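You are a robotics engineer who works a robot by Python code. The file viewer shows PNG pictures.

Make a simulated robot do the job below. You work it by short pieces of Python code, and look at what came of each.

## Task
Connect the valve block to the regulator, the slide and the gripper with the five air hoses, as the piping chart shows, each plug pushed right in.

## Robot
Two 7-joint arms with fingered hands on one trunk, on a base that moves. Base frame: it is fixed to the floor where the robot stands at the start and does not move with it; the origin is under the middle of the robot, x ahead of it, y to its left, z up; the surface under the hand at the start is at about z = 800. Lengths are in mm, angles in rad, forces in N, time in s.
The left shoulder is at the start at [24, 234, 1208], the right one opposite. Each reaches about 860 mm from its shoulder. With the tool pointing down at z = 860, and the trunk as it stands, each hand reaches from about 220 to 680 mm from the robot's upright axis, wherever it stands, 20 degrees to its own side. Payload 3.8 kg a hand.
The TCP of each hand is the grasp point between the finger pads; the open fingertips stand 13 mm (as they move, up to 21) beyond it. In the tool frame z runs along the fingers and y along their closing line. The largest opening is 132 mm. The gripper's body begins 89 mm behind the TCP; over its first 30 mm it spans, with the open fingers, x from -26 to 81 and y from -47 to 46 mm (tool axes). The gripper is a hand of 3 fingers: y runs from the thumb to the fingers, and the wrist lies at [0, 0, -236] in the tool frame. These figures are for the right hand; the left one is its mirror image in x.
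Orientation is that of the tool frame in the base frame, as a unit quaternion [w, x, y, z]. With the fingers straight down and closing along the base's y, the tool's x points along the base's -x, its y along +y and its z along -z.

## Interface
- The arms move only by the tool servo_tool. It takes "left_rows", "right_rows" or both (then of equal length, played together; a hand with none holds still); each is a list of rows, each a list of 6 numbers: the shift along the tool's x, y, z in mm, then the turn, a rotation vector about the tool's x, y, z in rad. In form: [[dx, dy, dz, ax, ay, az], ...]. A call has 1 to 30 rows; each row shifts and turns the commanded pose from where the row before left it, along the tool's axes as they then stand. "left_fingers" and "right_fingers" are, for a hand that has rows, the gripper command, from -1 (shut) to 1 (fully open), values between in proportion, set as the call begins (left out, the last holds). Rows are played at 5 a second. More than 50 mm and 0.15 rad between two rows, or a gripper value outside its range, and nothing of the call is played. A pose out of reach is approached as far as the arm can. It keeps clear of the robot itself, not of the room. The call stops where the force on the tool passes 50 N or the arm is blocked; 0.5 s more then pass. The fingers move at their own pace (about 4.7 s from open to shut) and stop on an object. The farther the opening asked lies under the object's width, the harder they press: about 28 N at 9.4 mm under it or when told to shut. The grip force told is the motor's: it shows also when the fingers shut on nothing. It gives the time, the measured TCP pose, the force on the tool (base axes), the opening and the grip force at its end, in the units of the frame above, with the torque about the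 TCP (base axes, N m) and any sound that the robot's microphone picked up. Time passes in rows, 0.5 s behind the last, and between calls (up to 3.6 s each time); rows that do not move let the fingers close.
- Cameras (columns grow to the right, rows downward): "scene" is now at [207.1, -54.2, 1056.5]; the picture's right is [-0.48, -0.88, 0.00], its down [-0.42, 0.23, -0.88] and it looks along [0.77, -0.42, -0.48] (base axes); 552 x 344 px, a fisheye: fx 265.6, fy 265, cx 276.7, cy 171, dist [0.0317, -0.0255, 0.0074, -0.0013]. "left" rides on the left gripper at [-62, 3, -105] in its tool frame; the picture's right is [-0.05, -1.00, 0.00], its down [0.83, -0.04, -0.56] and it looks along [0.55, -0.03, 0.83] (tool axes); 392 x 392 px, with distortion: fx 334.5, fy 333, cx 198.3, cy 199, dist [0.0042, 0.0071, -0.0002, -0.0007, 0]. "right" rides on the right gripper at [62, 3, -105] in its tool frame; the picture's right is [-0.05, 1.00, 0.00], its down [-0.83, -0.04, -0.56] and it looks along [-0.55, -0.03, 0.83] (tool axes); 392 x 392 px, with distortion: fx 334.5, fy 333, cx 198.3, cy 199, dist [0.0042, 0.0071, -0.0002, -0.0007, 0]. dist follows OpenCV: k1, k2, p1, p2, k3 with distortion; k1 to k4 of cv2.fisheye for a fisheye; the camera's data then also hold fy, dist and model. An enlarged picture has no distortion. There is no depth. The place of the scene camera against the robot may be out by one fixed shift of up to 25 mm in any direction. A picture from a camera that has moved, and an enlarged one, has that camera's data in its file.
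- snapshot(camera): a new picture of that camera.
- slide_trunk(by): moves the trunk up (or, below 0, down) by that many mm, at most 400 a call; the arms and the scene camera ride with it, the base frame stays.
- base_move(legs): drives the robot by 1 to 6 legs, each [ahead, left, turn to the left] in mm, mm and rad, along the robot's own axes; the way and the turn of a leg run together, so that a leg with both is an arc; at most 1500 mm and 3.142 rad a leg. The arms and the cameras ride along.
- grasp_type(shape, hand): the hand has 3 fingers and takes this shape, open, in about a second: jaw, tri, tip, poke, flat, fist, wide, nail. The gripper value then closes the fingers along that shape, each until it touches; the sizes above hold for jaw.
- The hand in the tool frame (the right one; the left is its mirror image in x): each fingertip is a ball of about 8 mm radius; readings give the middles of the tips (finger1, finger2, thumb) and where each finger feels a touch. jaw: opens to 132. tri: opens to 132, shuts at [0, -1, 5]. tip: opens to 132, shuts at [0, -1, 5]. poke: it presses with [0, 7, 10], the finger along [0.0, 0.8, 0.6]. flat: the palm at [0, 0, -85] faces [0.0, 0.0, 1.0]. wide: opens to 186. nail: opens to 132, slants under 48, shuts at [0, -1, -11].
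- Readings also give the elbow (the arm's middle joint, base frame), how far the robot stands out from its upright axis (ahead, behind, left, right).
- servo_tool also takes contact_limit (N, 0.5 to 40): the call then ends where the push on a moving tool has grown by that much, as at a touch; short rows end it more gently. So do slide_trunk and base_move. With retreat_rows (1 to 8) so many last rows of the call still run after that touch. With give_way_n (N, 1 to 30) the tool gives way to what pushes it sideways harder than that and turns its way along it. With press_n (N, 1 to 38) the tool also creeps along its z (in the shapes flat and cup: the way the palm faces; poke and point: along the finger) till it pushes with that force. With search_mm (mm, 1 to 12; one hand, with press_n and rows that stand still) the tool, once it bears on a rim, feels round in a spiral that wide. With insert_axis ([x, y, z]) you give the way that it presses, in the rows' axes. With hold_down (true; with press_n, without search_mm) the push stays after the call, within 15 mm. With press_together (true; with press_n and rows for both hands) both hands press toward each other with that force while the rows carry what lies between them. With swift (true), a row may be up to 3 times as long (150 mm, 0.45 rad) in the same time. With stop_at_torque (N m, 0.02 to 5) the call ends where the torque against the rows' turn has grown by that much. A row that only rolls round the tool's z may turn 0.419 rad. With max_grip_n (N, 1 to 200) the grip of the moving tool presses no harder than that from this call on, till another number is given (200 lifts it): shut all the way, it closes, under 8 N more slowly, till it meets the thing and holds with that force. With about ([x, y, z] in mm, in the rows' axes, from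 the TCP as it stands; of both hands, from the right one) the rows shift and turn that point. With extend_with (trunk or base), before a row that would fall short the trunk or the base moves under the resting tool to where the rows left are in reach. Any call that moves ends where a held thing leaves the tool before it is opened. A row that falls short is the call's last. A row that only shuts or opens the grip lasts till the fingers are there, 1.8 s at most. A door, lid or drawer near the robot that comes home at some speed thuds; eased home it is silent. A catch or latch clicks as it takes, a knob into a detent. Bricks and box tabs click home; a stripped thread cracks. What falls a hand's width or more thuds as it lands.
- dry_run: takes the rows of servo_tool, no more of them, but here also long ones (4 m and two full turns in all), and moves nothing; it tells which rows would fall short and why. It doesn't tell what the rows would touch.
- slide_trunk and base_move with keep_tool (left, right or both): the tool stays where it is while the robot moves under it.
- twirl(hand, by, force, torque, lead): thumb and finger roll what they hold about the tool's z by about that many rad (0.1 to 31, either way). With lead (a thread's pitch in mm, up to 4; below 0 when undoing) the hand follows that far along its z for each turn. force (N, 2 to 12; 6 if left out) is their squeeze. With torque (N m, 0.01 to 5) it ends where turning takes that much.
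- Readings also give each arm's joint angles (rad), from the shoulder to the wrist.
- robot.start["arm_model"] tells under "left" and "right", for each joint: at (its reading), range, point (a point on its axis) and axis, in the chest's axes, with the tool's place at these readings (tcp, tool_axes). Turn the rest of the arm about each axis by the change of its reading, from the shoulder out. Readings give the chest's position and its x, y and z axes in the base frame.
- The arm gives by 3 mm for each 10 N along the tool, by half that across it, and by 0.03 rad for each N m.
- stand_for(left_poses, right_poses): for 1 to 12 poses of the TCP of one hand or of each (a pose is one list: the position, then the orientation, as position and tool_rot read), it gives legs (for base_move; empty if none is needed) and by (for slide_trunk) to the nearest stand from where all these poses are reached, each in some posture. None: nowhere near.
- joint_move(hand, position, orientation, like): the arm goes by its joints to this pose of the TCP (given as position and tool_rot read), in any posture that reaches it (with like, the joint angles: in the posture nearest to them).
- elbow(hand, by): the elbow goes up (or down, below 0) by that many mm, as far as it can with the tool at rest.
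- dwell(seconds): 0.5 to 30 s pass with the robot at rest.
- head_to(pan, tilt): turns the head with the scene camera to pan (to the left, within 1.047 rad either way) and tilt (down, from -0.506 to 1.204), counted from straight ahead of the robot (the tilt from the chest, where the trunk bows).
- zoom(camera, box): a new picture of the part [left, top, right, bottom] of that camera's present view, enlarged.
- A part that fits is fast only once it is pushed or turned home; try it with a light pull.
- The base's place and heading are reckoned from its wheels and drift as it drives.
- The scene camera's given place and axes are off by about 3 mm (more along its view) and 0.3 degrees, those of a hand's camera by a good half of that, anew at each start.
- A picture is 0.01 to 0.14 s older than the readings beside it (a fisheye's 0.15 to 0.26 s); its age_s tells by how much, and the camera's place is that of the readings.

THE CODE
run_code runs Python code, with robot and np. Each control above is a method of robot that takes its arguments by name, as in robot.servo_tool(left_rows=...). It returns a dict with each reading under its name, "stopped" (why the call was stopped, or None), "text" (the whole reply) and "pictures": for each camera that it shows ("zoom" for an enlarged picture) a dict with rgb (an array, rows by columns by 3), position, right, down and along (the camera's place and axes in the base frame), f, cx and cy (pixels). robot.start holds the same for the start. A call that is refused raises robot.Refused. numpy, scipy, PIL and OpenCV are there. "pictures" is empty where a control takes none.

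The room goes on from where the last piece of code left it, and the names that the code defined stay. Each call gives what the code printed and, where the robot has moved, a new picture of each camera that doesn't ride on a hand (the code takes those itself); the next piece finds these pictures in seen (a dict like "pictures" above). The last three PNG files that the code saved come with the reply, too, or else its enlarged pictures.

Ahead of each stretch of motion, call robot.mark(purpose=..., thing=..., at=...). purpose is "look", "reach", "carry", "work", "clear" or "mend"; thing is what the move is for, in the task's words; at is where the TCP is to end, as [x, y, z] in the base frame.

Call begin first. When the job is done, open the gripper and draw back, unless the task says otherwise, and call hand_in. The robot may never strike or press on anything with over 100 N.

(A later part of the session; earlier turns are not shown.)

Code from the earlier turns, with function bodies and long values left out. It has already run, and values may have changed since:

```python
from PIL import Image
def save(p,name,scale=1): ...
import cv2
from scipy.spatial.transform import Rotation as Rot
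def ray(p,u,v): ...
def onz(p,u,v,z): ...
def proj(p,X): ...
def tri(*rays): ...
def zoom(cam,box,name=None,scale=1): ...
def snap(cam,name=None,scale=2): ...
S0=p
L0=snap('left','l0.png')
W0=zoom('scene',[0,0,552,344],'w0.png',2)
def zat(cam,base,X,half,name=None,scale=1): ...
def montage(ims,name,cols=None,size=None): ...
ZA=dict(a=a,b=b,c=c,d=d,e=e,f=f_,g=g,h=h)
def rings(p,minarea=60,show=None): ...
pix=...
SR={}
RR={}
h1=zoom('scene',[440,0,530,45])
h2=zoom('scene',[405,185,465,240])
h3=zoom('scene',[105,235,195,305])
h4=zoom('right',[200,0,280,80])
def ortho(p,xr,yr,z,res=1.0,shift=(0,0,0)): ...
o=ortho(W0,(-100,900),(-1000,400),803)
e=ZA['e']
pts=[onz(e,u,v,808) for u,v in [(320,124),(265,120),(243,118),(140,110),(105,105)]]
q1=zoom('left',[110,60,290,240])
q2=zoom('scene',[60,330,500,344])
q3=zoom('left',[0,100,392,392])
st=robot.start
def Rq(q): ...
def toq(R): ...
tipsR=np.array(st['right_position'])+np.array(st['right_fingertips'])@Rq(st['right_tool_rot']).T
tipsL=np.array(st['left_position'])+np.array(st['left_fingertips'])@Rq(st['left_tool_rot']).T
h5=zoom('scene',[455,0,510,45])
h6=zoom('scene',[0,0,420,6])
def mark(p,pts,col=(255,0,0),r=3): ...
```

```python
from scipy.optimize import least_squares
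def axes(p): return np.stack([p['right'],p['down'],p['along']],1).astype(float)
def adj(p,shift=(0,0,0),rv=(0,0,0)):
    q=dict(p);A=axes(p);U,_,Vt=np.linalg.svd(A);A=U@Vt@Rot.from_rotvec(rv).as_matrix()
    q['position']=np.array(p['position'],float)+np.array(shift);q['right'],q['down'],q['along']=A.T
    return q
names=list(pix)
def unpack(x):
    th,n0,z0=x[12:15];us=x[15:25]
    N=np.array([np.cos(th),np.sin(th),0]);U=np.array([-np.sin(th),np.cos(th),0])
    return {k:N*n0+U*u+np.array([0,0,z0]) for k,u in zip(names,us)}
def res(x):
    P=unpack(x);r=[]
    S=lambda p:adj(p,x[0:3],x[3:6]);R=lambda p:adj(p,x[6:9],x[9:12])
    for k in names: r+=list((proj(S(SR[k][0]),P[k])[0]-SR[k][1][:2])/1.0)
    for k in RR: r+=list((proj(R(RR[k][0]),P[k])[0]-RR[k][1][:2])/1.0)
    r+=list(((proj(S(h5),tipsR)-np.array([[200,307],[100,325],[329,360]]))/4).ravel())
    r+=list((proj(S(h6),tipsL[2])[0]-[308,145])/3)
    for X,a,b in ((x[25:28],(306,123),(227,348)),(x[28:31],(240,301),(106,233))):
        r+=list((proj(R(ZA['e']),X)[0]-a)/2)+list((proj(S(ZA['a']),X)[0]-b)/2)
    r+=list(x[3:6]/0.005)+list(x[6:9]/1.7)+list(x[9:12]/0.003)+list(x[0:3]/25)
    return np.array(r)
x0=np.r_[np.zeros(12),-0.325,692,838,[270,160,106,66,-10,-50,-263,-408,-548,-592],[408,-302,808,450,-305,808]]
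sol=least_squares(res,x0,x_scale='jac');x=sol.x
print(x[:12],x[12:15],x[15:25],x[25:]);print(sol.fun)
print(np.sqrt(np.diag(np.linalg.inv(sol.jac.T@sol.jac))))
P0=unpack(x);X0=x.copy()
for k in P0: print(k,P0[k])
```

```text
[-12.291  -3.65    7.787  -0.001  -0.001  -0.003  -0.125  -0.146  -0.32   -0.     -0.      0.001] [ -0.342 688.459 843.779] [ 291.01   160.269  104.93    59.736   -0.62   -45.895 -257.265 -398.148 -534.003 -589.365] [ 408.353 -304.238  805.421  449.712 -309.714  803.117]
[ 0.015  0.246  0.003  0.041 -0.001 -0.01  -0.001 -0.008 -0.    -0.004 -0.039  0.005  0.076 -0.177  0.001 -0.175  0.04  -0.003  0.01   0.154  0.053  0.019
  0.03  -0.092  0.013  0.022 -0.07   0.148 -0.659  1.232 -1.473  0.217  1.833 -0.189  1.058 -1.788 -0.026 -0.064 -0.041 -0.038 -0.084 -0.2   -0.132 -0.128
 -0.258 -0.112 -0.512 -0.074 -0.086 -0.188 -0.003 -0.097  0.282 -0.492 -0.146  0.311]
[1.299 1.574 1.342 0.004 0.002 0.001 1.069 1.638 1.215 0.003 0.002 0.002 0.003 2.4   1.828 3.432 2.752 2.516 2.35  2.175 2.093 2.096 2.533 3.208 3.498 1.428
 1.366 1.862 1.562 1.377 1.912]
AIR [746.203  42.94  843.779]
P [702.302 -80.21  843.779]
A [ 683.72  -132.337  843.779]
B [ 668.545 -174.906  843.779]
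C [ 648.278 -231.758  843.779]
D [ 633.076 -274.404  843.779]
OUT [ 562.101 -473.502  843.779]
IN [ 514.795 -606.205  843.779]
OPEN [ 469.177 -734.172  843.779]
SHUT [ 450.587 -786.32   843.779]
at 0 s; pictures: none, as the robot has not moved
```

```python
UO=dict(zip(names,[0,-130,-185,-230,-290,-335,-545,-685,-820,-875]))
def res2(x): return np.r_[res(x),(x[15:25]-x[15]-np.array(list(UO.values())))/0.1]
sol=least_squares(res2,X0,x_scale='jac');x=sol.x;X1=x.copy();print(2*sol.cost,np.sum(res(X0)**2))
print(x[:12],x[12:15],x[15:25],x[25:])
P0=unpack(x)
AM=robot.start['arm_model']
def fk(h,q,pts=False):
    m=AM[h];R=np.eye(3);t=np.zeros(3);P=[]
    for i in range(7):
        a=np.array(m['axis'][i]);a/=np.linalg.norm(a);c=np.array(m['point'][i])
        P.append(R@c+t)
        Ri=Rot.from_rotvec(a*(q[i]-m['at'][i])).as_matrix()
        t=t+R@(c-Ri@c);R=R@Ri
    p=R@np.array(m['tcp'])+t;Rt=R@np.array(m['tool_axes']).T
    return (p,Rt,np.array(P)) if pts else (p,Rt)
C0=np.array(st['chest position']);CA0=np.array(st['chest axes']).T
p_,R_,P_=fk('right',st['right_joint angles'],True)
print(C0+CA0@p_,CA0@R_,C0+P_@CA0.T)
def Rz(a): return Rot.from_rotvec([0,0,a]).as_matrix()
def Ry(a): return Rot.from_rotvec([0,a,0]).as_matrix()
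def Rtool(h,yaw,tilt=0.):
    # plug points along yaw; tilt>0: fingers point forward, wrist leans back
    B=np.diag([-1.,1,-1]) if h=='right' else np.diag([1.,-1,-1])
    return Rz(yaw)@Ry(-tilt)@B
def ik(h,p,R,base,q0,dz=0):
    Cb=Rz(base[2]);C=np.array([base[0],base[1],dz])+Cb@C0;A=Cb@CA0
    pl=A.T@(np.array(p)-C);Rl=A.T@R;lo,hi=np.array(AM[h]['range']).T
    def r(q):
        a,b=fk(h,q);return np.r_[a-pl,200*Rot.from_matrix(b@Rl.T).as_rotvec(),1.0*(q-q0)]
    s=least_squares(r,np.clip(q0,lo+.021,hi-.021),bounds=(lo+.02,hi-.02))
    return s.x,np.linalg.norm(s.fun[:6])
TH=x[12];N_=np.array([np.cos(TH),np.sin(TH),0]);U_=np.array([-np.sin(TH),np.cos(TH),0]);Z_=np.array([0,0,1.])
def B2W(u,n,z=0): return U_*u+N_*n+Z_*z
def W2B(p): return np.array([np.dot(p,U_),np.dot(p,N_),p[2]])
SC=lambda p:adj(p,X1[0:3],X1[3:6])
for k,(a,b) in dict(W1=((67,249),(88,250)),W2=((56,267),(79,270)),B1=((201,184),(193,198)),B2=((221,184),(213,200)),K1=((335,208),(359,200)),K2=((349,222),(374,215)),Y1=((468,177),(464,186)),Y2=((483,183),(480,193)),R1=((496,210),(482,216)),R2=((510,222),(496,228))).items():
    A_=W2B(onz(SC(S0),*a,807));B_=W2B(onz(SC(S0),*b,807));d=A_-B_
    print(k,(A_*.3+B_*.7),np.degrees(np.arctan2(d[0],d[1])))
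print('edge',W2B(onz(L0,0,27,800)),W2B(onz(L0,365,176,800)),W2B(onz(SC(S0),14,312,800)),W2B(onz(SC(S0),96,178,800)))
q0=np.array(st['right_joint angles'])
for hd in (0,0.342,0.6):
  for dn in (0,60,100):
    out=[]
    for du in range(-600,301,100):
        b=B2W(0,dn);q,e_=ik('right',B2W(du,665,850),Rtool('right',TH,0.06),(b[0],b[1],TH+hd),q0)
        out.append('%d:%s'%(du,'%.2f'%q[3] if e_<1 else '-'))
    print(hd,dn,out)
```

```text
14.688584548487716 13.003443242505437
[-11.888  -4.791   7.954  -0.001  -0.001  -0.002   0.137   1.2    -0.951   0.      0.      0.001] [ -0.342 686.449 845.543] [ 288.611  158.61   103.607   58.618   -1.382  -46.376 -256.402 -396.399 -531.384 -586.389] [ 407.657 -303.822  807.35   448.768 -309.267  805.075]
[ 349.433 -506.375 1128.336] [[-1.     0.001  0.002]
 [ 0.001  1.     0.001]
 [-0.002  0.001 -1.   ]] [[   3.236 -172.3   1181.252]
 [   3.161 -241.3   1181.262]
 [   9.024 -326.746 1226.293]
 [  51.96  -522.838 1333.446]
 [ 148.968 -535.333 1352.92 ]
 [ 348.898 -506.692 1364.673]
 [ 349.077 -506.618 1309.716]]
W1 [264.908 467.178 807.   ] 88.83882770488216
W2 [265.108 426.775 807.   ] 86.87471631001345
B1 [ 93.091 604.468 807.   ] -12.682825366003547
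B2 [ 56.304 595.456 807.   ] -13.967125354522143
K1 [-172.367  536.595  807.   ] 105.70571770677459
K2 [-180.501  493.845  807.   ] 99.39739491363231
Y1 [-462.22   547.575  807.   ] -55.777952371497406
Y2 [-484.8    514.753  807.   ] -55.82119143221038
R1 [-422.659  441.078  807.   ] -84.83607564655436
R2 [-425.932  402.369  807.   ] -88.06480042811572
edge [336.526 272.368 800.   ] [-204.448  272.352  800.   ] [347.502 340.699 800.   ] [348.255 707.704 800.   ]
0 0 ['-600:-', '-500:-', '-400:-', '-300:-', '-200:-', '-100:-', '0:-', '100:-', '200:-', '300:-']
0 60 ['-600:-', '-500:-', '-400:-', '-300:-', '-200:-', '-100:-', '0:-', '100:-', '200:-', '300:-']
0 100 ['-600:-', '-500:0.75', '-400:-', '-300:-', '-200:-', '-100:-', '0:-', '100:-', '200:-', '300:-']
0.342 0 ['-600:-', '-500:-', '-400:0.84', '-300:1.05', '-200:-', '-100:-', '0:-', '100:-', '200:-', '300:-']
0.342 60 ['-600:-', '-500:0.96', '-400:1.26', '-300:1.41', '-200:-', '-100:-', '0:-', '100:-', '200:-', '300:-']
0.342 100 ['-600:0.72', '-500:1.20', '-400:1.46', '-300:1.60', '-200:-', '-100:-', '0:-', '100:-', '200:-', '300:-']
0.6 0 ['-600:-', '-500:0.73', '-400:1.12', '-300:1.32', '-200:1.40', '-100:1.37', '0:-', '100:-', '200:-', '300:-']
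0.6 60 ['-600:0.55', '-500:1.13', '-400:1.42', '-300:1.61', '-200:1.69', '-100:1.66', '0:-', '100:-', '200:-', '300:-']
0.6 100 ['-600:0.87', '-500:1.32', '-400:1.59', '-300:1.77', '-200:1.86', '-100:1.70', '0:-', '100:-', '200:-', '300:-']
at 0 s; pictures: none, as the robot has not moved
```

```python
import time
def _rot(a,t):
    K=np.array([[0,-a[2],a[1]],[a[2],0,-a[0]],[-a[1],a[0],0]]);return np.eye(3)+np.sin(t)*K+(1-np.cos(t))*K@K
MM={h:dict(ax=np.array(AM[h]['axis'])/np.linalg.norm(AM[h]['axis'],axis=1)[:,None],pt=np.array(AM[h]['point']),at=np.array(AM[h]['at']),rg=np.array(AM[h]['range']),tcp=np.array(AM[h]['tcp']),T=np.array(AM[h]['tool_axes']).T) for h in AM}
def fkJ(h,q):
    m=MM[h];R=np.eye(3);t=np.zeros(3);P=[];A=[]
    for i in range(7):
        a=m['ax'][i];c=m['pt'][i];P.append(R@c+t);A.append(R@a)
        Ri=_rot(a,q[i]-m['at'][i]);t=t+R@(c-Ri@c);R=R@Ri
    p=R@m['tcp']+t;P=np.array(P);A=np.array(A)
    return p,R@m['T'],np.r_[np.cross(A,p-P).T,200*A.T],P
def ik(h,p,R,base,q0,dz=0,it=80,mg=0.03):
    Cb=Rz(base[2]);C=np.array([base[0],base[1],dz])+Cb@C0;A=Cb@CA0
    pl=A.T@(np.array(p)-C);Rl=A.T@R;lo,hi=MM[h]['rg'].T;lo=lo+mg;hi=hi-mg
    q=np.clip(np.array(q0,float),lo,hi)
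    for _ in range(it):
        a,b,J,P=fkJ(h,q);e=np.r_[pl-a,200*cv2.Rodrigues(Rl@b.T)[0].ravel()]
        if np.linalg.norm(e)<0.3: break
        Jm=J.copy()
        for _2 in range(3):
            dq=Jm.T@np.linalg.solve(Jm@Jm.T+100*np.eye(6),e)
            bad=((q<=lo+1e-6)&(dq<0))|((q>=hi-1e-6)&(dq>0))
            if not bad.any(): break
            Jm[:,bad]=0
        dq*=min(1,0.25/max(abs(dq).max(),1e-9));q=np.clip(q+dq,lo,hi)
    return q,np.linalg.norm(e),C+P[3]@A.T
qR=np.array(st['right_joint angles']);qL=np.array(st['left_joint angles'])
# mirror check
for sg in ([1,1,1,1,1,1,1],[1,1,-1,1,-1,1,-1]): print(fk('left',qR*sg),fk('right',qR)[0])
seeds=[qR,np.array([2.15,.7,-1.38,1.66,-1.05,1.58,1.5]),np.array([1.5,.6,-1.2,1.0,-.3,1.6,1.7]),np.array([1.2,.3,-.5,1.0,-1,1.9,1.7])]
for hd in (0,0.342):
  for dn in (0,60,100):
    print(hd,dn)
    for du in range(-600,301,100):
        b=B2W(0,dn);rs=[ik('right',B2W(du,665,850),Rtool('right',TH,0.06),(b[0],b[1],TH+hd),s) for s in seeds]
        ok=[r for r in rs if r[1]<1]
        if ok: print('   ',du,[int(r[1]<1) for r in rs],np.round(ok[-1][0],2),ok[-1][2].round())
```

```text
(array([370.162, 507.987,  -8.44 ]), array([[ 0.992,  0.001,  0.129],
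       [ 0.001, -1.   , -0.001],
       [ 0.129,  0.001, -0.992]])) [ 370.136 -507.975   -8.378]
(array([370.88 , 385.396, 222.316]), array([[-0.991, -0.002,  0.135],
       [-0.111, -0.559, -0.822],
       [ 0.077, -0.829,  0.553]])) [ 370.136 -507.975   -8.378]
0 0
0 60
    -400 [0, 1, 1, 1] [ 1.18  0.81 -0.8   0.74 -1.94  1.47  1.66] [ 198. -494. 1110.]
    -300 [0, 1, 1, 1] [ 1.2   0.74 -0.87  0.94 -1.95  1.49  1.92] [ 215. -476. 1102.]
    -200 [0, 1, 1, 1] [ 1.27  0.6  -0.95  0.96 -1.96  1.5   2.11] [ 249. -438. 1102.]
    -100 [0, 1, 1, 1] [ 1.37  0.4  -1.02  0.82 -1.95  1.48  2.22] [ 288. -375. 1110.]
    0 [0, 1, 1, 1] [ 1.55  0.04 -1.06  0.31 -1.91  1.39  2.12] [ 319. -251. 1135.]
0 100
    -500 [0, 1, 1, 1] [ 1.07  0.96 -0.68  0.75 -1.93  1.47  1.48] [ 187. -540. 1109.]
    -400 [0, 1, 1, 1] [ 1.03  0.94 -0.74  1.08 -1.93  1.51  1.81] [ 186. -537. 1097.]
    -300 [0, 1, 1, 1] [ 1.09  0.85 -0.83  1.22 -1.95  1.53  2.06] [ 214. -517. 1091.]
    -200 [0, 1, 1, 1] [ 1.18  0.7  -0.93  1.24 -1.97  1.54  2.26] [ 256. -481. 1090.]
    -100 [0, 1, 1, 1] [ 1.29  0.51 -1.02  1.14 -1.97  1.53  2.39] [ 302. -424. 1096.]
    0 [0, 1, 1, 1] [ 1.42  0.25 -1.09  0.88 -1.95  1.49  2.43] [ 341. -341. 1109.]
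0.342 0
    -400 [0, 1, 1, 1] [ 0.85  1.15 -0.53  0.85 -1.89  1.47  1.68] [ 196. -499. 1108.]
    -300 [0, 1, 1, 1] [ 0.91  1.09 -0.63  1.05 -1.9   1.49  1.95] [ 214. -484. 1102.]
    -200 [0, 1, 1, 1] [ 1.02  0.97 -0.75  1.1  -1.93  1.51  2.15] [ 250. -450. 1099.]
    -100 [0, 1, 1, 1] [ 1.17  0.8  -0.86  1.01 -1.95  1.51  2.29] [ 292. -394. 1101.]
    0 [0, 1, 1, 1] [ 1.33  0.56 -0.96  0.76 -1.95  1.47  2.32] [ 329. -310. 1113.]
0.342 60
    -500 [0, 1, 1, 1] [ 0.53  1.31 -0.31  0.96 -1.8   1.44  1.55] [ 178. -558. 1112.]
    -400 [0, 1, 1, 1] [ 0.56  1.3  -0.4   1.26 -1.81  1.46  1.88] [ 183. -555. 1110.]
    -300 [0, 1, 1, 1] [ 0.69  1.22 -0.54  1.41 -1.86  1.49  2.14] [ 216. -539. 1101.]
    -200 [0, 1, 1, 1] [ 0.87  1.09 -0.69  1.46 -1.91  1.54  2.35] [ 264. -506. 1093.]
    -100 [0, 1, 1, 1] [ 1.04  0.91 -0.83  1.39 -1.95  1.56  2.5 ] [ 316. -455. 1089.]
    0 [0, 1, 1, 1] [ 1.21  0.69 -0.95  1.21 -1.96  1.54  2.59] [ 363. -382. 1095.]
    100 [0, 1, 1, 1] [ 1.37  0.41 -1.04  0.84 -1.95  1.49  2.57] [ 393. -282. 1111.]
0.342 100
    -600 [1, 1, 1, 1] [ 0.44  1.34 -0.19  0.72 -1.77  1.43  1.25] [ 196. -579. 1118.]
    -500 [1, 1, 1, 1] [ 0.28  1.39 -0.19  1.2  -1.72  1.4   1.66] [ 167. -587. 1123.]
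    -400 [0, 1, 1, 1] [ 0.37  1.38 -0.31  1.46 -1.77  1.42  1.97] [ 182. -583. 1120.]
    -300 [0, 1, 1, 1] [ 0.56  1.29 -0.48  1.61 -1.84  1.47  2.24] [ 221. -568. 1107.]
    -200 [0, 1, 1, 1] [ 0.77  1.15 -0.65  1.65 -1.91  1.54  2.46] [ 276. -536. 1092.]
    -100 [0, 1, 1, 1] [ 0.97  0.97 -0.82  1.59 -1.95  1.58  2.62] [ 335. -486. 1085.]
    0 [0, 1, 1, 1] [ 1.15  0.75 -0.95  1.42 -1.97  1.58  2.72] [ 388. -416. 1087.]
    100 [0, 1, 1, 1] [ 1.31  0.49 -1.04  1.11 -1.96  1.54  2.74] [ 424. -324. 1099.]
    200 [0, 1, 1, 1] [ 1.53  0.08 -1.08  0.41 -1.92  1.42  2.53] [ 423. -176. 1130.]
at 0 s; pictures: none, as the robot has not moved
```

```python
from scipy.interpolate import PchipInterpolator
ST=dict(robot.start)
def upd(r,h='right',quiet=False):
    ST.update({k:v for k,v in r.items() if k!='pictures'})
    if not quiet:
        p=np.array(r[h+'_position']);R=Rq(r[h+'_tool_rot']);F=np.array(r[h+'_wrist_force'])
        print('t',r['clock'],'stop',r['stopped'],'| tcp',W2B(p).round(1),'yaw %.1f'%np.degrees(yawof(h,R)-TH),'F',W2B(F).round(1),'w',r[h+'_gripper_width'],'g',r[h+'_gripper_force'],'q',r[h+'_joint angles'])
        known=set(robot.start)
        for l in r['text'].split('\n'):
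            if l.split(':')[0] not in known: print('   >',l)
    return r
def yawof(h,R):
    f=-R[:,0] if h=='right' else R[:,0]
    return np.arctan2(f[1],f[0])
def cur(h='right'): return np.array(ST[h+'_position']),Rq(ST[h+'_tool_rot'])
def torows(p,R,poses):
    rows=[]
    for p2,R2 in poses:
        rows.append([float(v) for v in np.r_[R.T@(p2-p),Rot.from_matrix(R.T@R2).as_rotvec()]]);p,R=p2,R2
    return rows
def curve(pts,rad=60):
    # polyline with rounded corners
    pts=[np.array(p,float) for p in pts];out=[pts[0]]
    for i in range(1,len(pts)-1):
        a,b,c=pts[i-1:i+2];la=np.linalg.norm(b-a);lc=np.linalg.norm(c-b)
        ra=min(rad,la*(0.7 if i==1 else .5));rc=min(rad,lc*(0.7 if i==len(pts)-2 else .5))
        s=b+(a-b)/la*ra;e=b+(c-b)/lc*rc
        out+=[(1-t)**2*s+2*t*(1-t)*b+t*t*e for t in np.linspace(0,1,15)]
    out.append(pts[-1]);out=np.array(out);s=np.r_[0,np.cumsum(np.linalg.norm(np.diff(out,axis=0),axis=1)+1e-9)]
    return out,s
def plan(h,pts,R1=None,n=None,step=36,astep=0.125,dyaw=None,rad=60,rot=(0,1),start=None):
    p0,R0=start or cur(h);R1=R0 if R1 is None else R1
    C,s=curve([p0]+list(pts),rad)
    if dyaw is None: dyaw=(yawof(h,R1)-yawof(h,R0)+np.pi)%(2*np.pi)-np.pi
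    rest=Rot.from_matrix((Rz(dyaw)@R0).T@R1).as_rotvec()
    m=n or 1
    while True:
        w=np.minimum(np.minimum(np.arange(m)+.7,np.arange(m)[::-1]+.7),2.7);ts=np.cumsum(w)/w.sum()
        poses=[]
        for t in ts:
            tr=np.clip((t-rot[0])/(rot[1]-rot[0]),0,1)
            poses.append((np.array([np.interp(t*s[-1],s,C[:,k]) for k in range(3)]),Rz(dyaw*tr)@R0@Rot.from_rotvec(rest*tr).as_matrix()))
        rows=torows(p0,R0,poses);a=np.array(rows)
        if np.linalg.norm(a[:,:3],axis=1).max()<=step and np.linalg.norm(a[:,3:],axis=1).max()<=astep: return rows
        m+=1
def play(h,rows,fingers=None,quiet=False,**kw):
    for i in range(0,len(rows),30):
        a={h+'_rows':rows[i:i+30]}
        if fingers is not None and i==0: a[h+'_fingers']=float(fingers)
        r=upd(robot.servo_tool(**a,**kw),h,quiet)
        if r['stopped']: break
    return r
def dry(h,rows): 
    r=robot.dry_run(**{h+'_rows':rows});print(len(rows),'rows:',r['text']);return r
def mk(purpose,thing,at): robot.mark(purpose=purpose,thing=thing,at=[float(v) for v in at])
def gv(w): return w/66.-1
rowsL=plan('left',[np.array([310,350,1140.])],Rtool('left',np.radians(-130)))
r=dry('left',rowsL);print(r.keys())
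off=B2W(170,110)
r=dry('right',plan('right',[B2W(-172,537,890)-off],Rtool('right',TH+np.radians(104),0.05)))
p0,R0_=cur()
r=dry('right',torows(p0,R0_,[(B2W(-172,537,815)-off,Rtool('right',TH+np.radians(104),0.05)),(B2W(-150,537,900)-off,Rtool('right',TH+np.radians(104),0.05)),(B2W(289,600,900)-off,Rtool('right',TH,0.05)),(B2W(289,670,850)-off,Rtool('right',TH,0.05))]))
```

```text
13 rows: every row is in reach
left fingertips at the last pose, as now bent (base frame): [[262.0, 407.0, 1133.0], [247.0, 389.0, 1133.0], [368.0, 302.0, 1134.0]]
dict_keys(['stopped', 'text', 'every row is in reach', 'left fingertips at the last pose, as now bent (base frame)', 'pictures'])
15 rows: every row is in reach
right fingertips at the last pose, as now bent (base frame): [[213.0, -470.0, 885.0], [215.0, -446.0, 886.0], [362.0, -473.0, 887.0]]
4 rows: every row is in reach
right fingertips at the last pose, as now bent (base frame): [[581.0, -2.0, 845.0], [604.0, -10.0, 847.0], [542.0, -146.0, 847.0]]
at 0 s; pictures: scene
```

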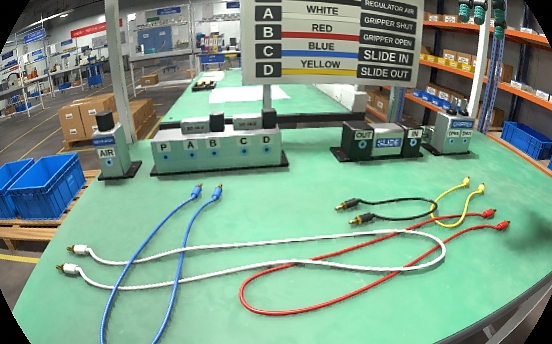

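```python
PL0=dict(W1=(265,467,89),W2=(265,427,87),B1=(93,604,-13),B2=(56,595,-14),K1=(-172,537,105),K2=(-180,494,100),Y1=(-462,548,-56),Y2=(-485,515,-56),R1=(-423,441,-85),R2=(-426,402,-88))
ZP={}
for c in 'WBKYR':
    m=(np.array(PL0[c+'1'])+PL0[c+'2'])/2
    u,v=proj(SC(S0),B2W(m[0],m[1],807))[0]
    ZP[c]=zoom('scene',[u-25,v-25,u+25,v+25])
montage([ZP[c] for c in 'WBKYR'],'m0.png',3)
ZK=zoom('right',[315,88,360,133],'z0.png',3);print(ZK['f'],ZK['cx'],ZK['cy'])
```

```text
2905.2 -1012.1 967.0
at 0 s; pictures: m0.png, z0.png
```

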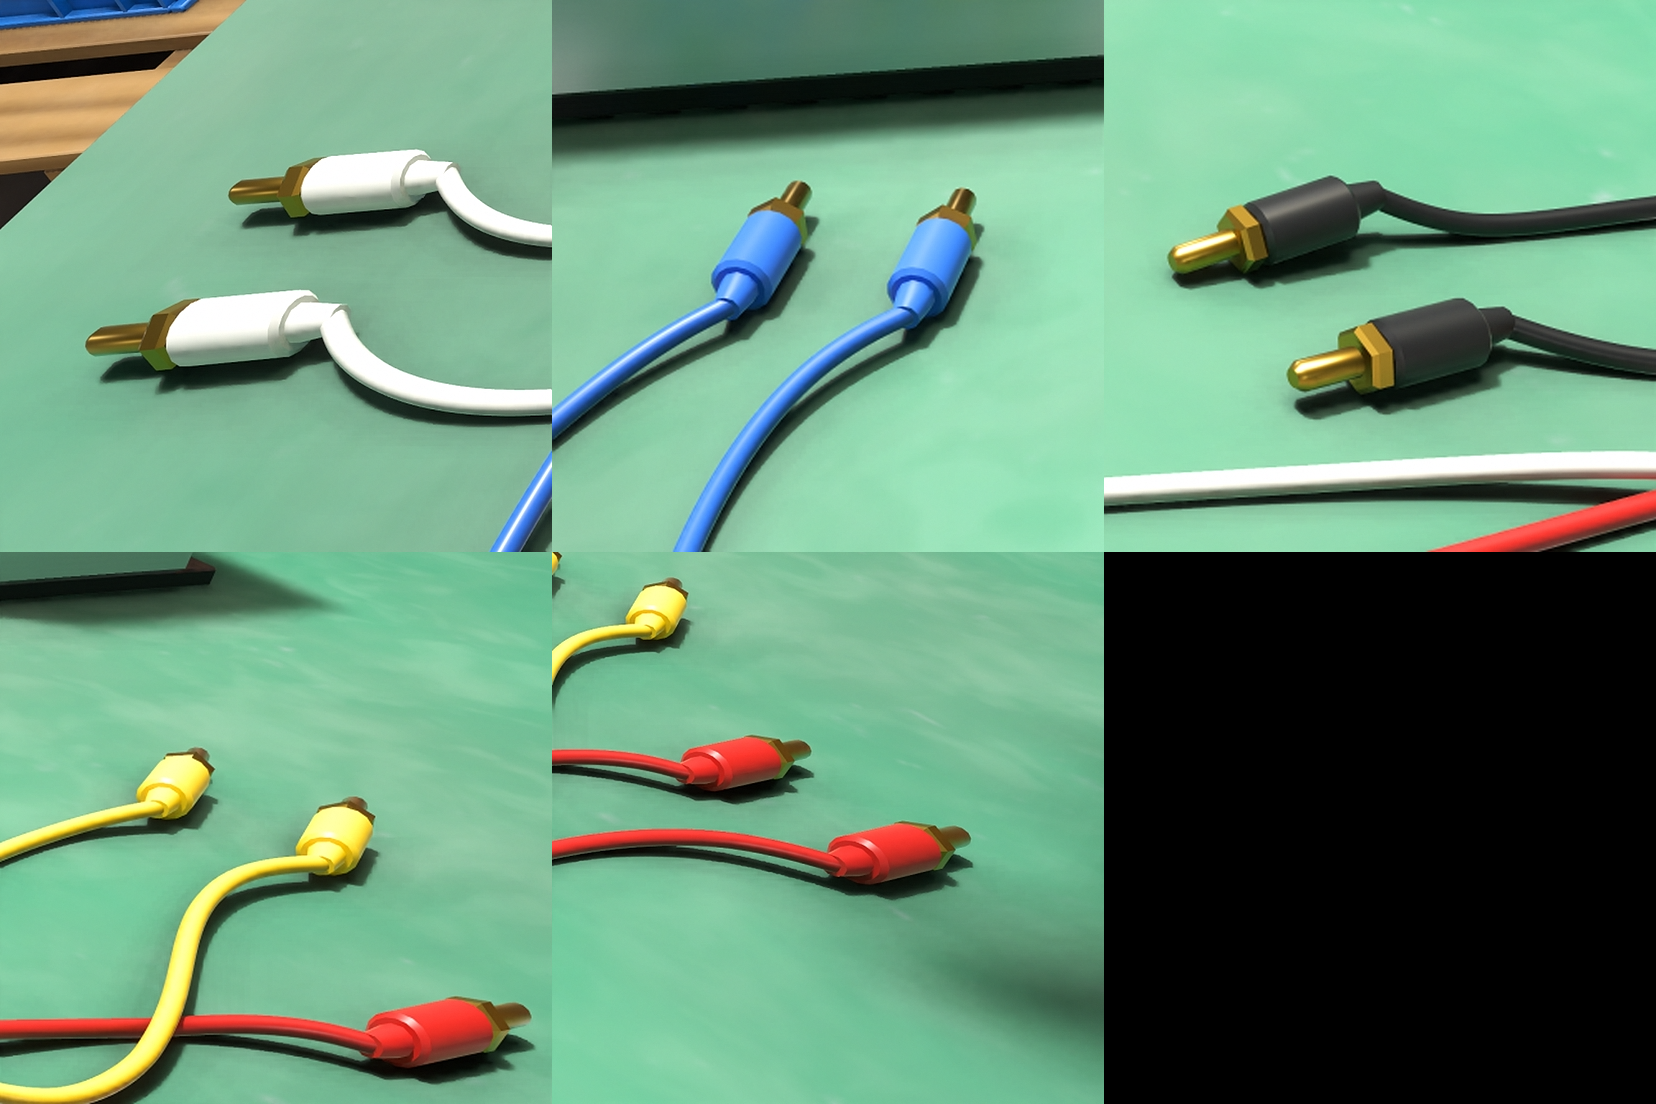

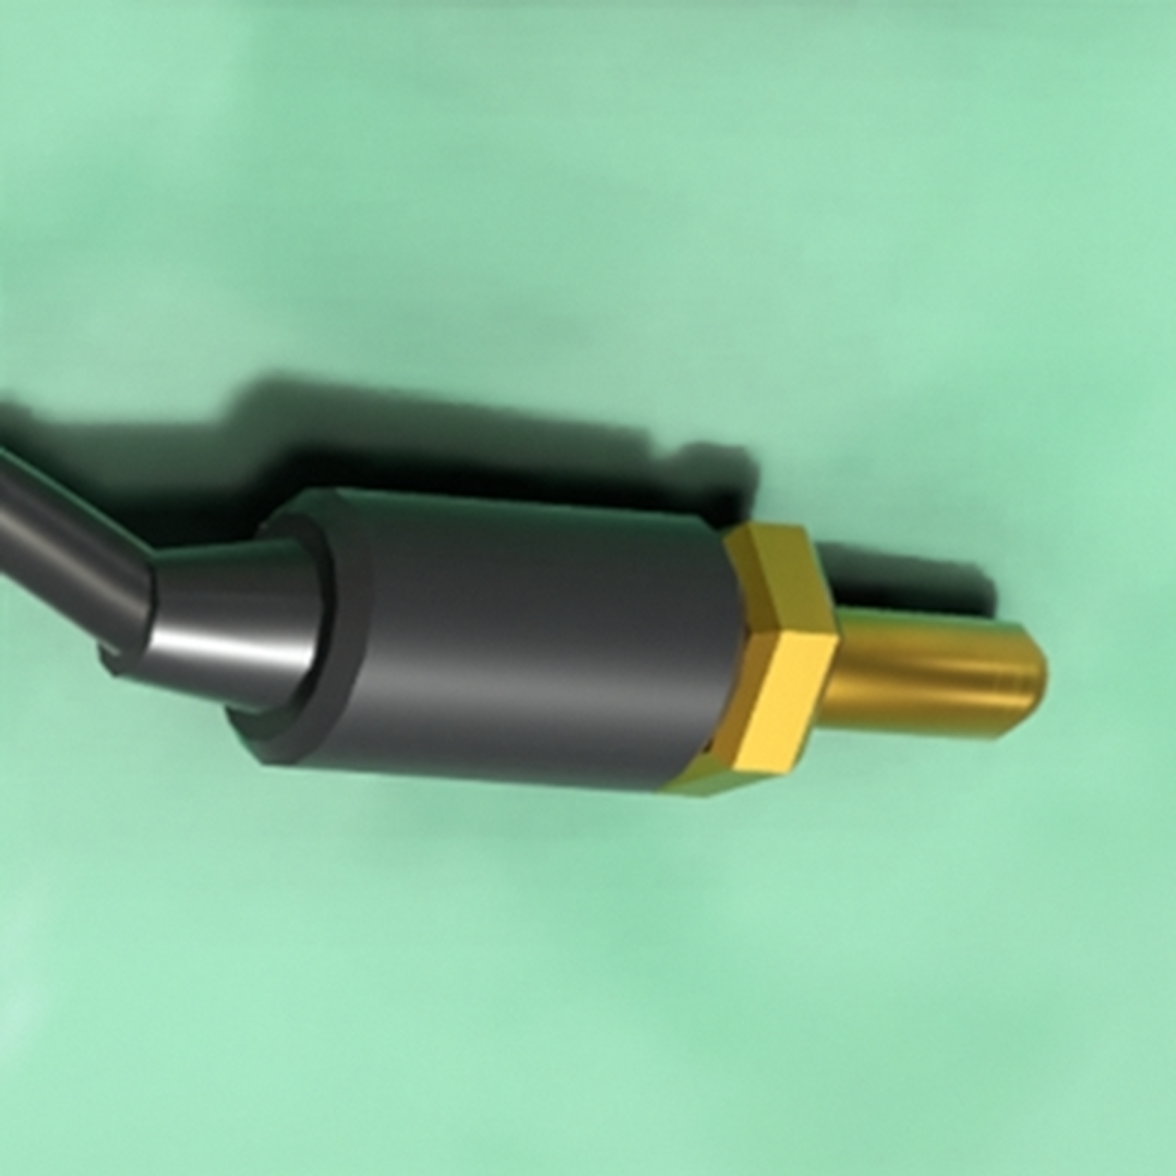

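```python
mk('clear','left hand out of the way of the hoses',[310,350,1140])
r=play('left',rowsL)
L1=snap('left','l1.png')
L1w=zoom('left',[0,0,392,60],'l1w.png',2)
print({k:v for k,v in L1.items() if k!='rgb'})
print(r['text'])
```

```text
t 3.0 stop None | tcp [ 433.7  173.1 1138. ] yaw -110.8 F [-0.3 -0.3 -0.4] w 131.7 g 0.1 q [2.002, 1.813, -1.454, 2.131, -1.082, 1.717, 0.054]
   > left joints allow a turn about the tool's z of: [2.967, -2.967]
{'position': array([ 348.2,  398.6, 1241.3]), 'right': array([ 0.795, -0.606,  0.002]), 'down': array([-0.503, -0.657,  0.562]), 'along': array([-0.339, -0.448, -0.827]), 'f': 334.5, 'cx': 198.3, 'cy': 199.0, 'fy': 333.0, 'dist': array([ 0.004,  0.007, -0.   , -0.001,  0.   ]), 'model': 'radial', 'age_s': 0.12}
clock: 3.0
left_position: [308.7, 350.4, 1138.0]
left_tool_rot: [-0.002, -0.419, 0.908, -0.003]
left_wrist_force: [-0.4, -0.2, -0.4]
left_moment: [0.0, 0.01, -0.02]
left_gripper_width: 131.7
left_gripper_force: 0.1
left_shape: jaw
left_fingertips: [[-11.9, 74.1, 5.4], [12.3, 73.4, 5.5], [0.0, -75.2, 3.8]]
left_joint angles: [2.002, 1.813, -1.454, 2.131, -1.082, 1.717, 0.054]
left_elbow: [79.1, 531.7, 1315.2]
right_position: [348.7, -508.5, 1126.0]
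right_tool_rot: [0.0, 0.001, 1.0, 0.0]
right_wrist_force: [0.1, 0.7, 0.0]
right_moment: [-0.01, -0.02, -0.02]
right_gripper_width: 131.8
right_gripper_force: 0.1
right_shape: jaw
right_fingertips: [[11.5, 74.1, 5.9], [-12.2, 73.8, 5.4], [0.7, -75.1, 4.4]]
right_joint angles: [-0.017, 2.068, 0.232, 1.607, -1.075, 1.618, 1.709]
right_elbow: [52.8, -522.9, 1335.4]
left joints allow a turn about the tool's z of: [2.967, -2.967]
trunk travel left (down, up): [-480.0, 1.0]
robot x, y, heading: [0.8, 1.3, 0.002]
stands out: [390.0, 280.0, 609.0, 594.0]
chest position: [-18.8, -0.3, 1183.3]
chest axes: [[0.9923, 0.0, -0.124], [0.0, 1.0, 0.0], [0.124, 0.0, 0.9923]]
head pan, tilt: [-0.501, 0.503]
at 3 s; pictures: scene, l1.png, l1w.png
```

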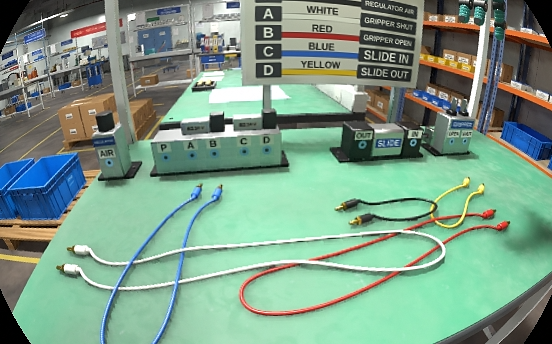

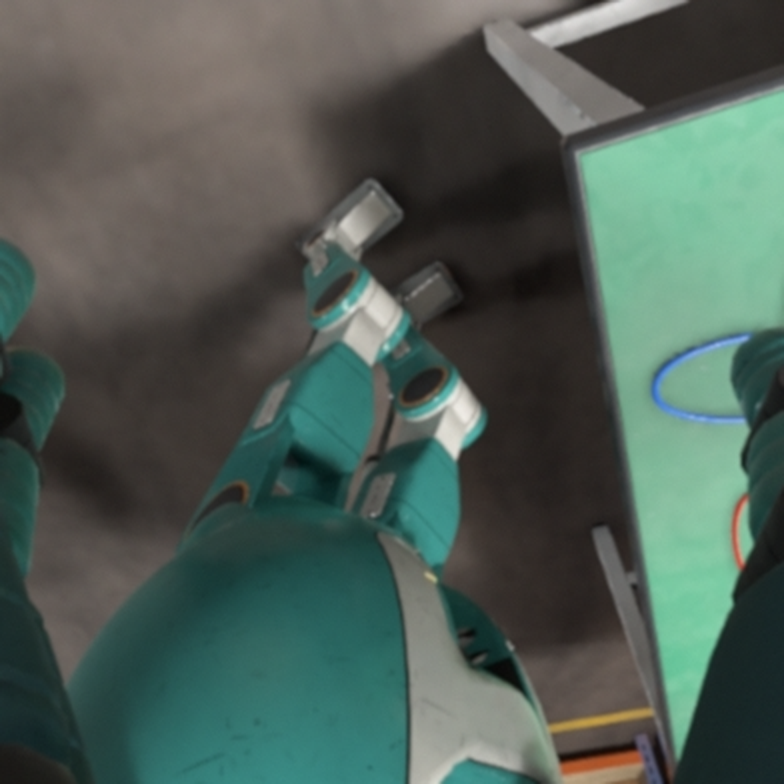

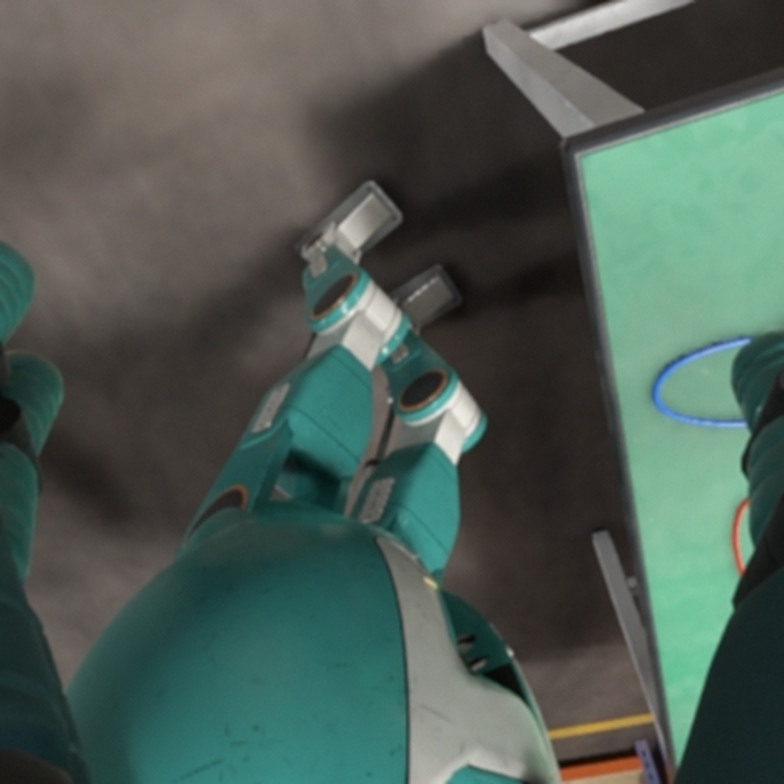

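```python
print('knee R',tri(ray(L0,450/2,256/2),ray(L1,470/2,405/2)))
print('thigh bottom R',tri(ray(L0,445/2,328/2),ray(L1,445/2,448/2)))
print('chest wire',tri(ray(L0,272/2,472/2),ray(L1,432/2,578/2)))
print('toes',onz(L1,187,90,20),onz(L1,231,149,20))
print('table corner',W2B(onz(L1,283,70,800)),W2B(onz(L1,325,320,800)))
print('leg',W2B(onz(L1,243,13,0)),W2B(onz(L1,256,9,0)),W2B(onz(L1,300,263,0)))
print('silhouette at z=790',[W2B(onz(L1,u/2,v/2,790)).round() for u,v in [(486,415),(458,480),(445,585),(510,645),(545,720)]])
```

```text
knee R (array([112.02, -96.1 , 457.54]), [8.888913988834974, 8.888913988834917])
thigh bottom R (array([ 60.38 , -89.037, 534.806]), [0.4289589390787059, 0.428958939078608])
chest wire (array([126.298,  60.559, 893.894]), [0.6563996749125213, 0.6563996749125431])
toes [104.904 141.422  20.   ] [  99.202 -149.355   20.   ]
table corner [362.11  266.044 800.   ] [-172.272  265.133  800.   ]
leg [342.454 302.272   0.   ] [340.686 344.887   0.   ] [-855.129  319.099    0.   ]
silhouette at z=790 [array([161., 168., 790.]), array([ 99., 127., 790.]), array([-33.,  79., 790.]), array([-150.,  120.,  790.]), array([-307.,  129.,  790.])]
at 3 s; pictures: none, as the robot has not moved
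```

```python
def base_to(u,n,hd=None,**kw):
    bx,by,bh=ST['robot x, y, heading'];d=Rz(-bh)@(B2W(u,n)-np.array([bx,by,0]))
    return upd(robot.base_move(legs=[[float(d[0]),float(d[1]),0. if hd is None else float(TH+hd-bh)]],**kw))
mk('reach','black hose',cur()[0]+B2W(165,115))
r=base_to(165,115)
print(r['text'])
S1=snap('scene');R1=snap('right','r1.png');L2=snap('left','l2.png',1.3)
print({k:v for k,v in S1.items() if k!='rgb'})
```

```text
t 8.7 stop stopped in leg 1: the robot was blocked (the scanner: something stands in the base's way); the commanded pose is now the measured one | tcp [-244.7  580.7 1126.4] yaw 19.5 F [ 1.   0.2 -0.2] w 131.8 g 0.1 q [-0.017, 2.068, 0.232, 1.607, -1.075, 1.618, 1.71]
   > stops so far: 1
   > stopped in leg 1: the robot was blocked (the scanner: something stands in the base's way); the commanded pose is now the measured one
clock: 8.7
left_position: [426.6, 433.0, 1137.4]
left_tool_rot: [-0.001, -0.419, 0.908, -0.002]
left_wrist_force: [-1.0, -0.2, -0.3]
left_moment: [0.0, 0.01, 0.06]
left_gripper_width: 131.7
left_gripper_force: 0.1
left_shape: jaw
left_fingertips: [[-11.9, 74.1, 5.4], [12.3, 73.4, 5.5], [0.0, -75.2, 3.8]]
left_joint angles: [2.002, 1.812, -1.454, 2.131, -1.082, 1.717, 0.056]
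left_elbow: [198.1, 614.9, 1316.6]
right_position: [464.8, -425.5, 1126.4]
right_tool_rot: [0.0, 0.001, 1.0, 0.0]
right_wrist_force: [0.5, 0.9, -0.2]
right_moment: [0.0, -0.01, 0.02]
right_gripper_width: 131.8
right_gripper_force: 0.1
right_shape: jaw
right_fingertips: [[11.5, 74.1, 5.9], [-12.2, 73.8, 5.4], [0.7, -75.1, 4.4]]
right_joint angles: [-0.017, 2.068, 0.232, 1.607, -1.075, 1.618, 1.71]
right_elbow: [169.1, -441.4, 1335.9]
trunk travel left (down, up): [-481.0, 1.0]
robot x, y, heading: [118.5, 84.5, 0.001]
stands out: [390.0, 280.0, 609.0, 594.0]
chest position: [98.7, 83.1, 1183.6]
chest axes: [[0.9923, -0.0005, -0.1241], [0.0005, 1.0, 0.0], [0.1241, -0.0001, 0.9923]]
head pan, tilt: [-0.501, 0.503]
stops so far: 1
stopped in leg 1: the robot was blocked (the scanner: something stands in the base's way); the commanded pose is now the measured one
{'position': array([ 322.8,   28.7, 1057.4]), 'right': array([-0.48 , -0.877,  0.   ]), 'down': array([-0.423,  0.232, -0.876]), 'along': array([ 0.768, -0.421, -0.482]), 'f': 265.6, 'cx': 276.7, 'cy': 171.0, 'fy': 265.0, 'dist': array([ 0.032, -0.025,  0.007, -0.001]), 'model': 'fisheye', 'age_s': 0.217}
at 9 s; pictures: scene, r1.png, l2.png
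```

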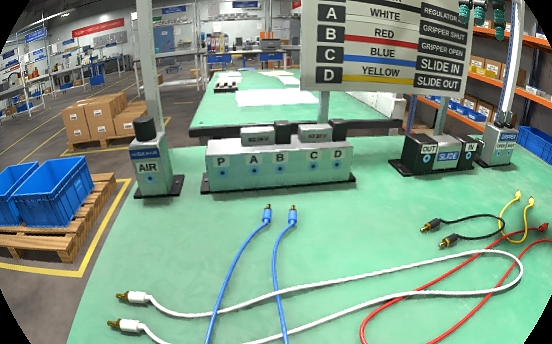

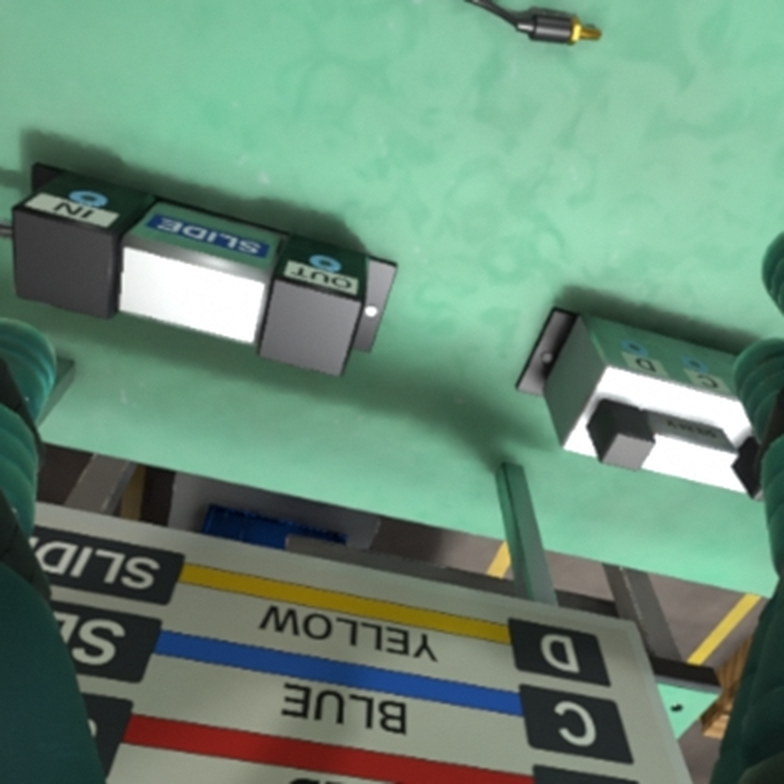

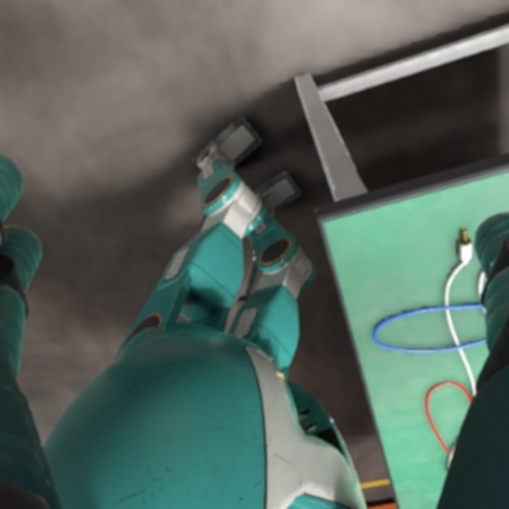

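```python
def ringobs(cam,base,X,half=None,cal=lambda p:p,tol=120):
    u,v=proj(cal(base),X)[0];H,W=base['rgb'].shape[:2]
    if not(0<u<W and 0<v<H): return None
    half=half or (23 if cam=='scene' else 32)
    q=zoom(cam,[max(u-half,0),max(v-half,0),min(u+half,W),min(v+half,H)])
    rr=rings(q)
    if not rr: return None
    e=proj(cal(q),X)[0];r=min(rr,key=lambda r:np.hypot(r[0]-e[0],r[1]-e[1]))
    if np.hypot(r[0]-e[0],r[1]-e[1])>tol: return None
    return q,r
SR1={k:o for k in names if (o:=ringobs('scene',S1,P0[k],cal=SC))}
RR1={k:o for k in names if (o:=ringobs('right',R1,P0[k]))}
print(list(SR1),list(RR1))
def res3(x):
    P=unpack(x);r=list(res2(x[:31]));b=np.array([118,84,0.])
    P1={k:Rz(x[33])@(P[k]-b)+b+[x[31],x[32],0] for k in P}
    for k in SR1: r+=list(proj(adj(SR1[k][0],x[0:3]+x[34:37],x[3:6]+x[37:40]),P1[k])[0]-SR1[k][1][:2])
    for k in RR1: r+=list(proj(adj(RR1[k][0],x[6:9]+x[40:43],x[9:12]+x[43:46]),P1[k])[0]-RR1[k][1][:2])
    r+=list(x[34:37]/.3)+list(x[37:40]/.0005)+list(x[40:43]/.3)+list(x[43:46]/.0005)
    return np.array(r)
sol=least_squares(res3,np.r_[X1,np.zeros(15)],x_scale='jac');x=sol.x;X2=x.copy()
print(2*sol.cost,x[:12],x[12:16],x[25:]);print(sol.fun[66:])
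print(np.sqrt(np.diag(np.linalg.inv(sol.jac.T@sol.jac))))
b=np.array([118,84,0.]);P=unpack(x);PORT={k:Rz(x[33])@(P[k]-b)+b+[x[31],x[32],0] for k in P}
for k in PORT: print(k,W2B(PORT[k]))
p0,R0_=cur()
for tl in (0.05,0.1):
  r=dry('right',torows(p0,R0_,[(B2W(-172,537,815),Rtool('right',TH+np.radians(104),0.0)),(B2W(-150,537,900),Rtool('right',TH+np.radians(104),0.0)),(B2W(289,600,900),Rtool('right',TH,tl))]+[(B2W(289,n,850),Rtool('right',TH,tl)) for n in (650,660,670,680,690,700)]))
```

```text
['AIR', 'P', 'A', 'B', 'C', 'D', 'OUT', 'IN', 'OPEN', 'SHUT'] ['C', 'D', 'OUT', 'IN']
37.786579356659765 [-12.316  -4.741   8.268  -0.003  -0.001  -0.003   0.682   1.395  -0.078   0.004   0.      0.002] [ -0.342 685.594 844.964 288.417] [ 406.669 -303.234  807.486  447.794 -308.714  805.08    -0.923   -0.568   -0.       0.127    0.249   -0.075   -0.      -0.001   -0.      -0.127   -0.249
    0.671   -0.      -0.       0.   ]
[-0.442  0.26  -0.241  0.078  0.051  0.307  0.299 -0.006  0.13  -0.045  0.103 -0.012 -0.136 -0.246 -0.582 -0.368  0.007  0.028  0.026  0.101  0.791  1.071
  0.589  0.615 -0.443  0.018 -1.312 -0.894  0.424  0.829 -0.251 -0.143 -1.269 -0.555 -0.424 -0.829  2.238 -0.52  -0.606  0.719]
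[1.218 1.247 1.078 0.003 0.002 0.001 0.996 1.165 0.79  0.002 0.002 0.002 0.002 1.342 0.771 1.585 1.587 1.586 1.585 1.586 1.587 1.577 1.583 1.595 1.59  1.096
 1.238 0.748 1.119 1.246 0.788 0.497 0.497 0.001 0.26  0.255 0.241 0.    0.    0.    0.26  0.255 0.244 0.    0.    0.   ]
AIR [287.619 684.869 844.964]
P [157.611 684.873 844.964]
A [102.62  684.875 844.964]
B [ 57.641 684.876 844.964]
C [ -2.403 684.878 844.964]
D [-47.351 684.88  844.964]
OUT [-257.353  684.886  844.964]
IN [-397.348  684.89   844.964]
OPEN [-532.444  684.894  844.964]
SHUT [-587.377  684.896  844.964]
9 rows: right hand would fall short: row 3, 4, 5, 6, 7, 8, 9 (row 3: joint 1, 2 at its end (1 is at the shoulder); short by 302.0 mm and 1.222 rad; the last pose is in reach with the trunk moved by -100.0 mm; with extend_with the robot looks for a place from which the rows are in reach)
right fingertips at the last pose, as now bent (base frame): [[770.0, 111.0, 845.0], [792.0, 103.0, 846.0], [731.0, -33.0, 847.0]]
9 rows: right hand would fall short: row 3, 4, 5, 6, 7, 8, 9 (row 3: joint 1, 2 at its end (1 is at the shoulder); short by 297.0 mm and 1.204 rad; the last pose is in reach with the trunk moved by -100.0 mm; with extend_with the robot looks for a place from which the rows are in reach)
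right fingertips at the last pose, as now bent (base frame): [[770.0, 111.0, 844.0], [793.0, 103.0, 847.0], [732.0, -34.0, 847.0]]
at 9 s; pictures: scene, 069_zoom.png, 070_zoom.png, 071_zoom.png
```

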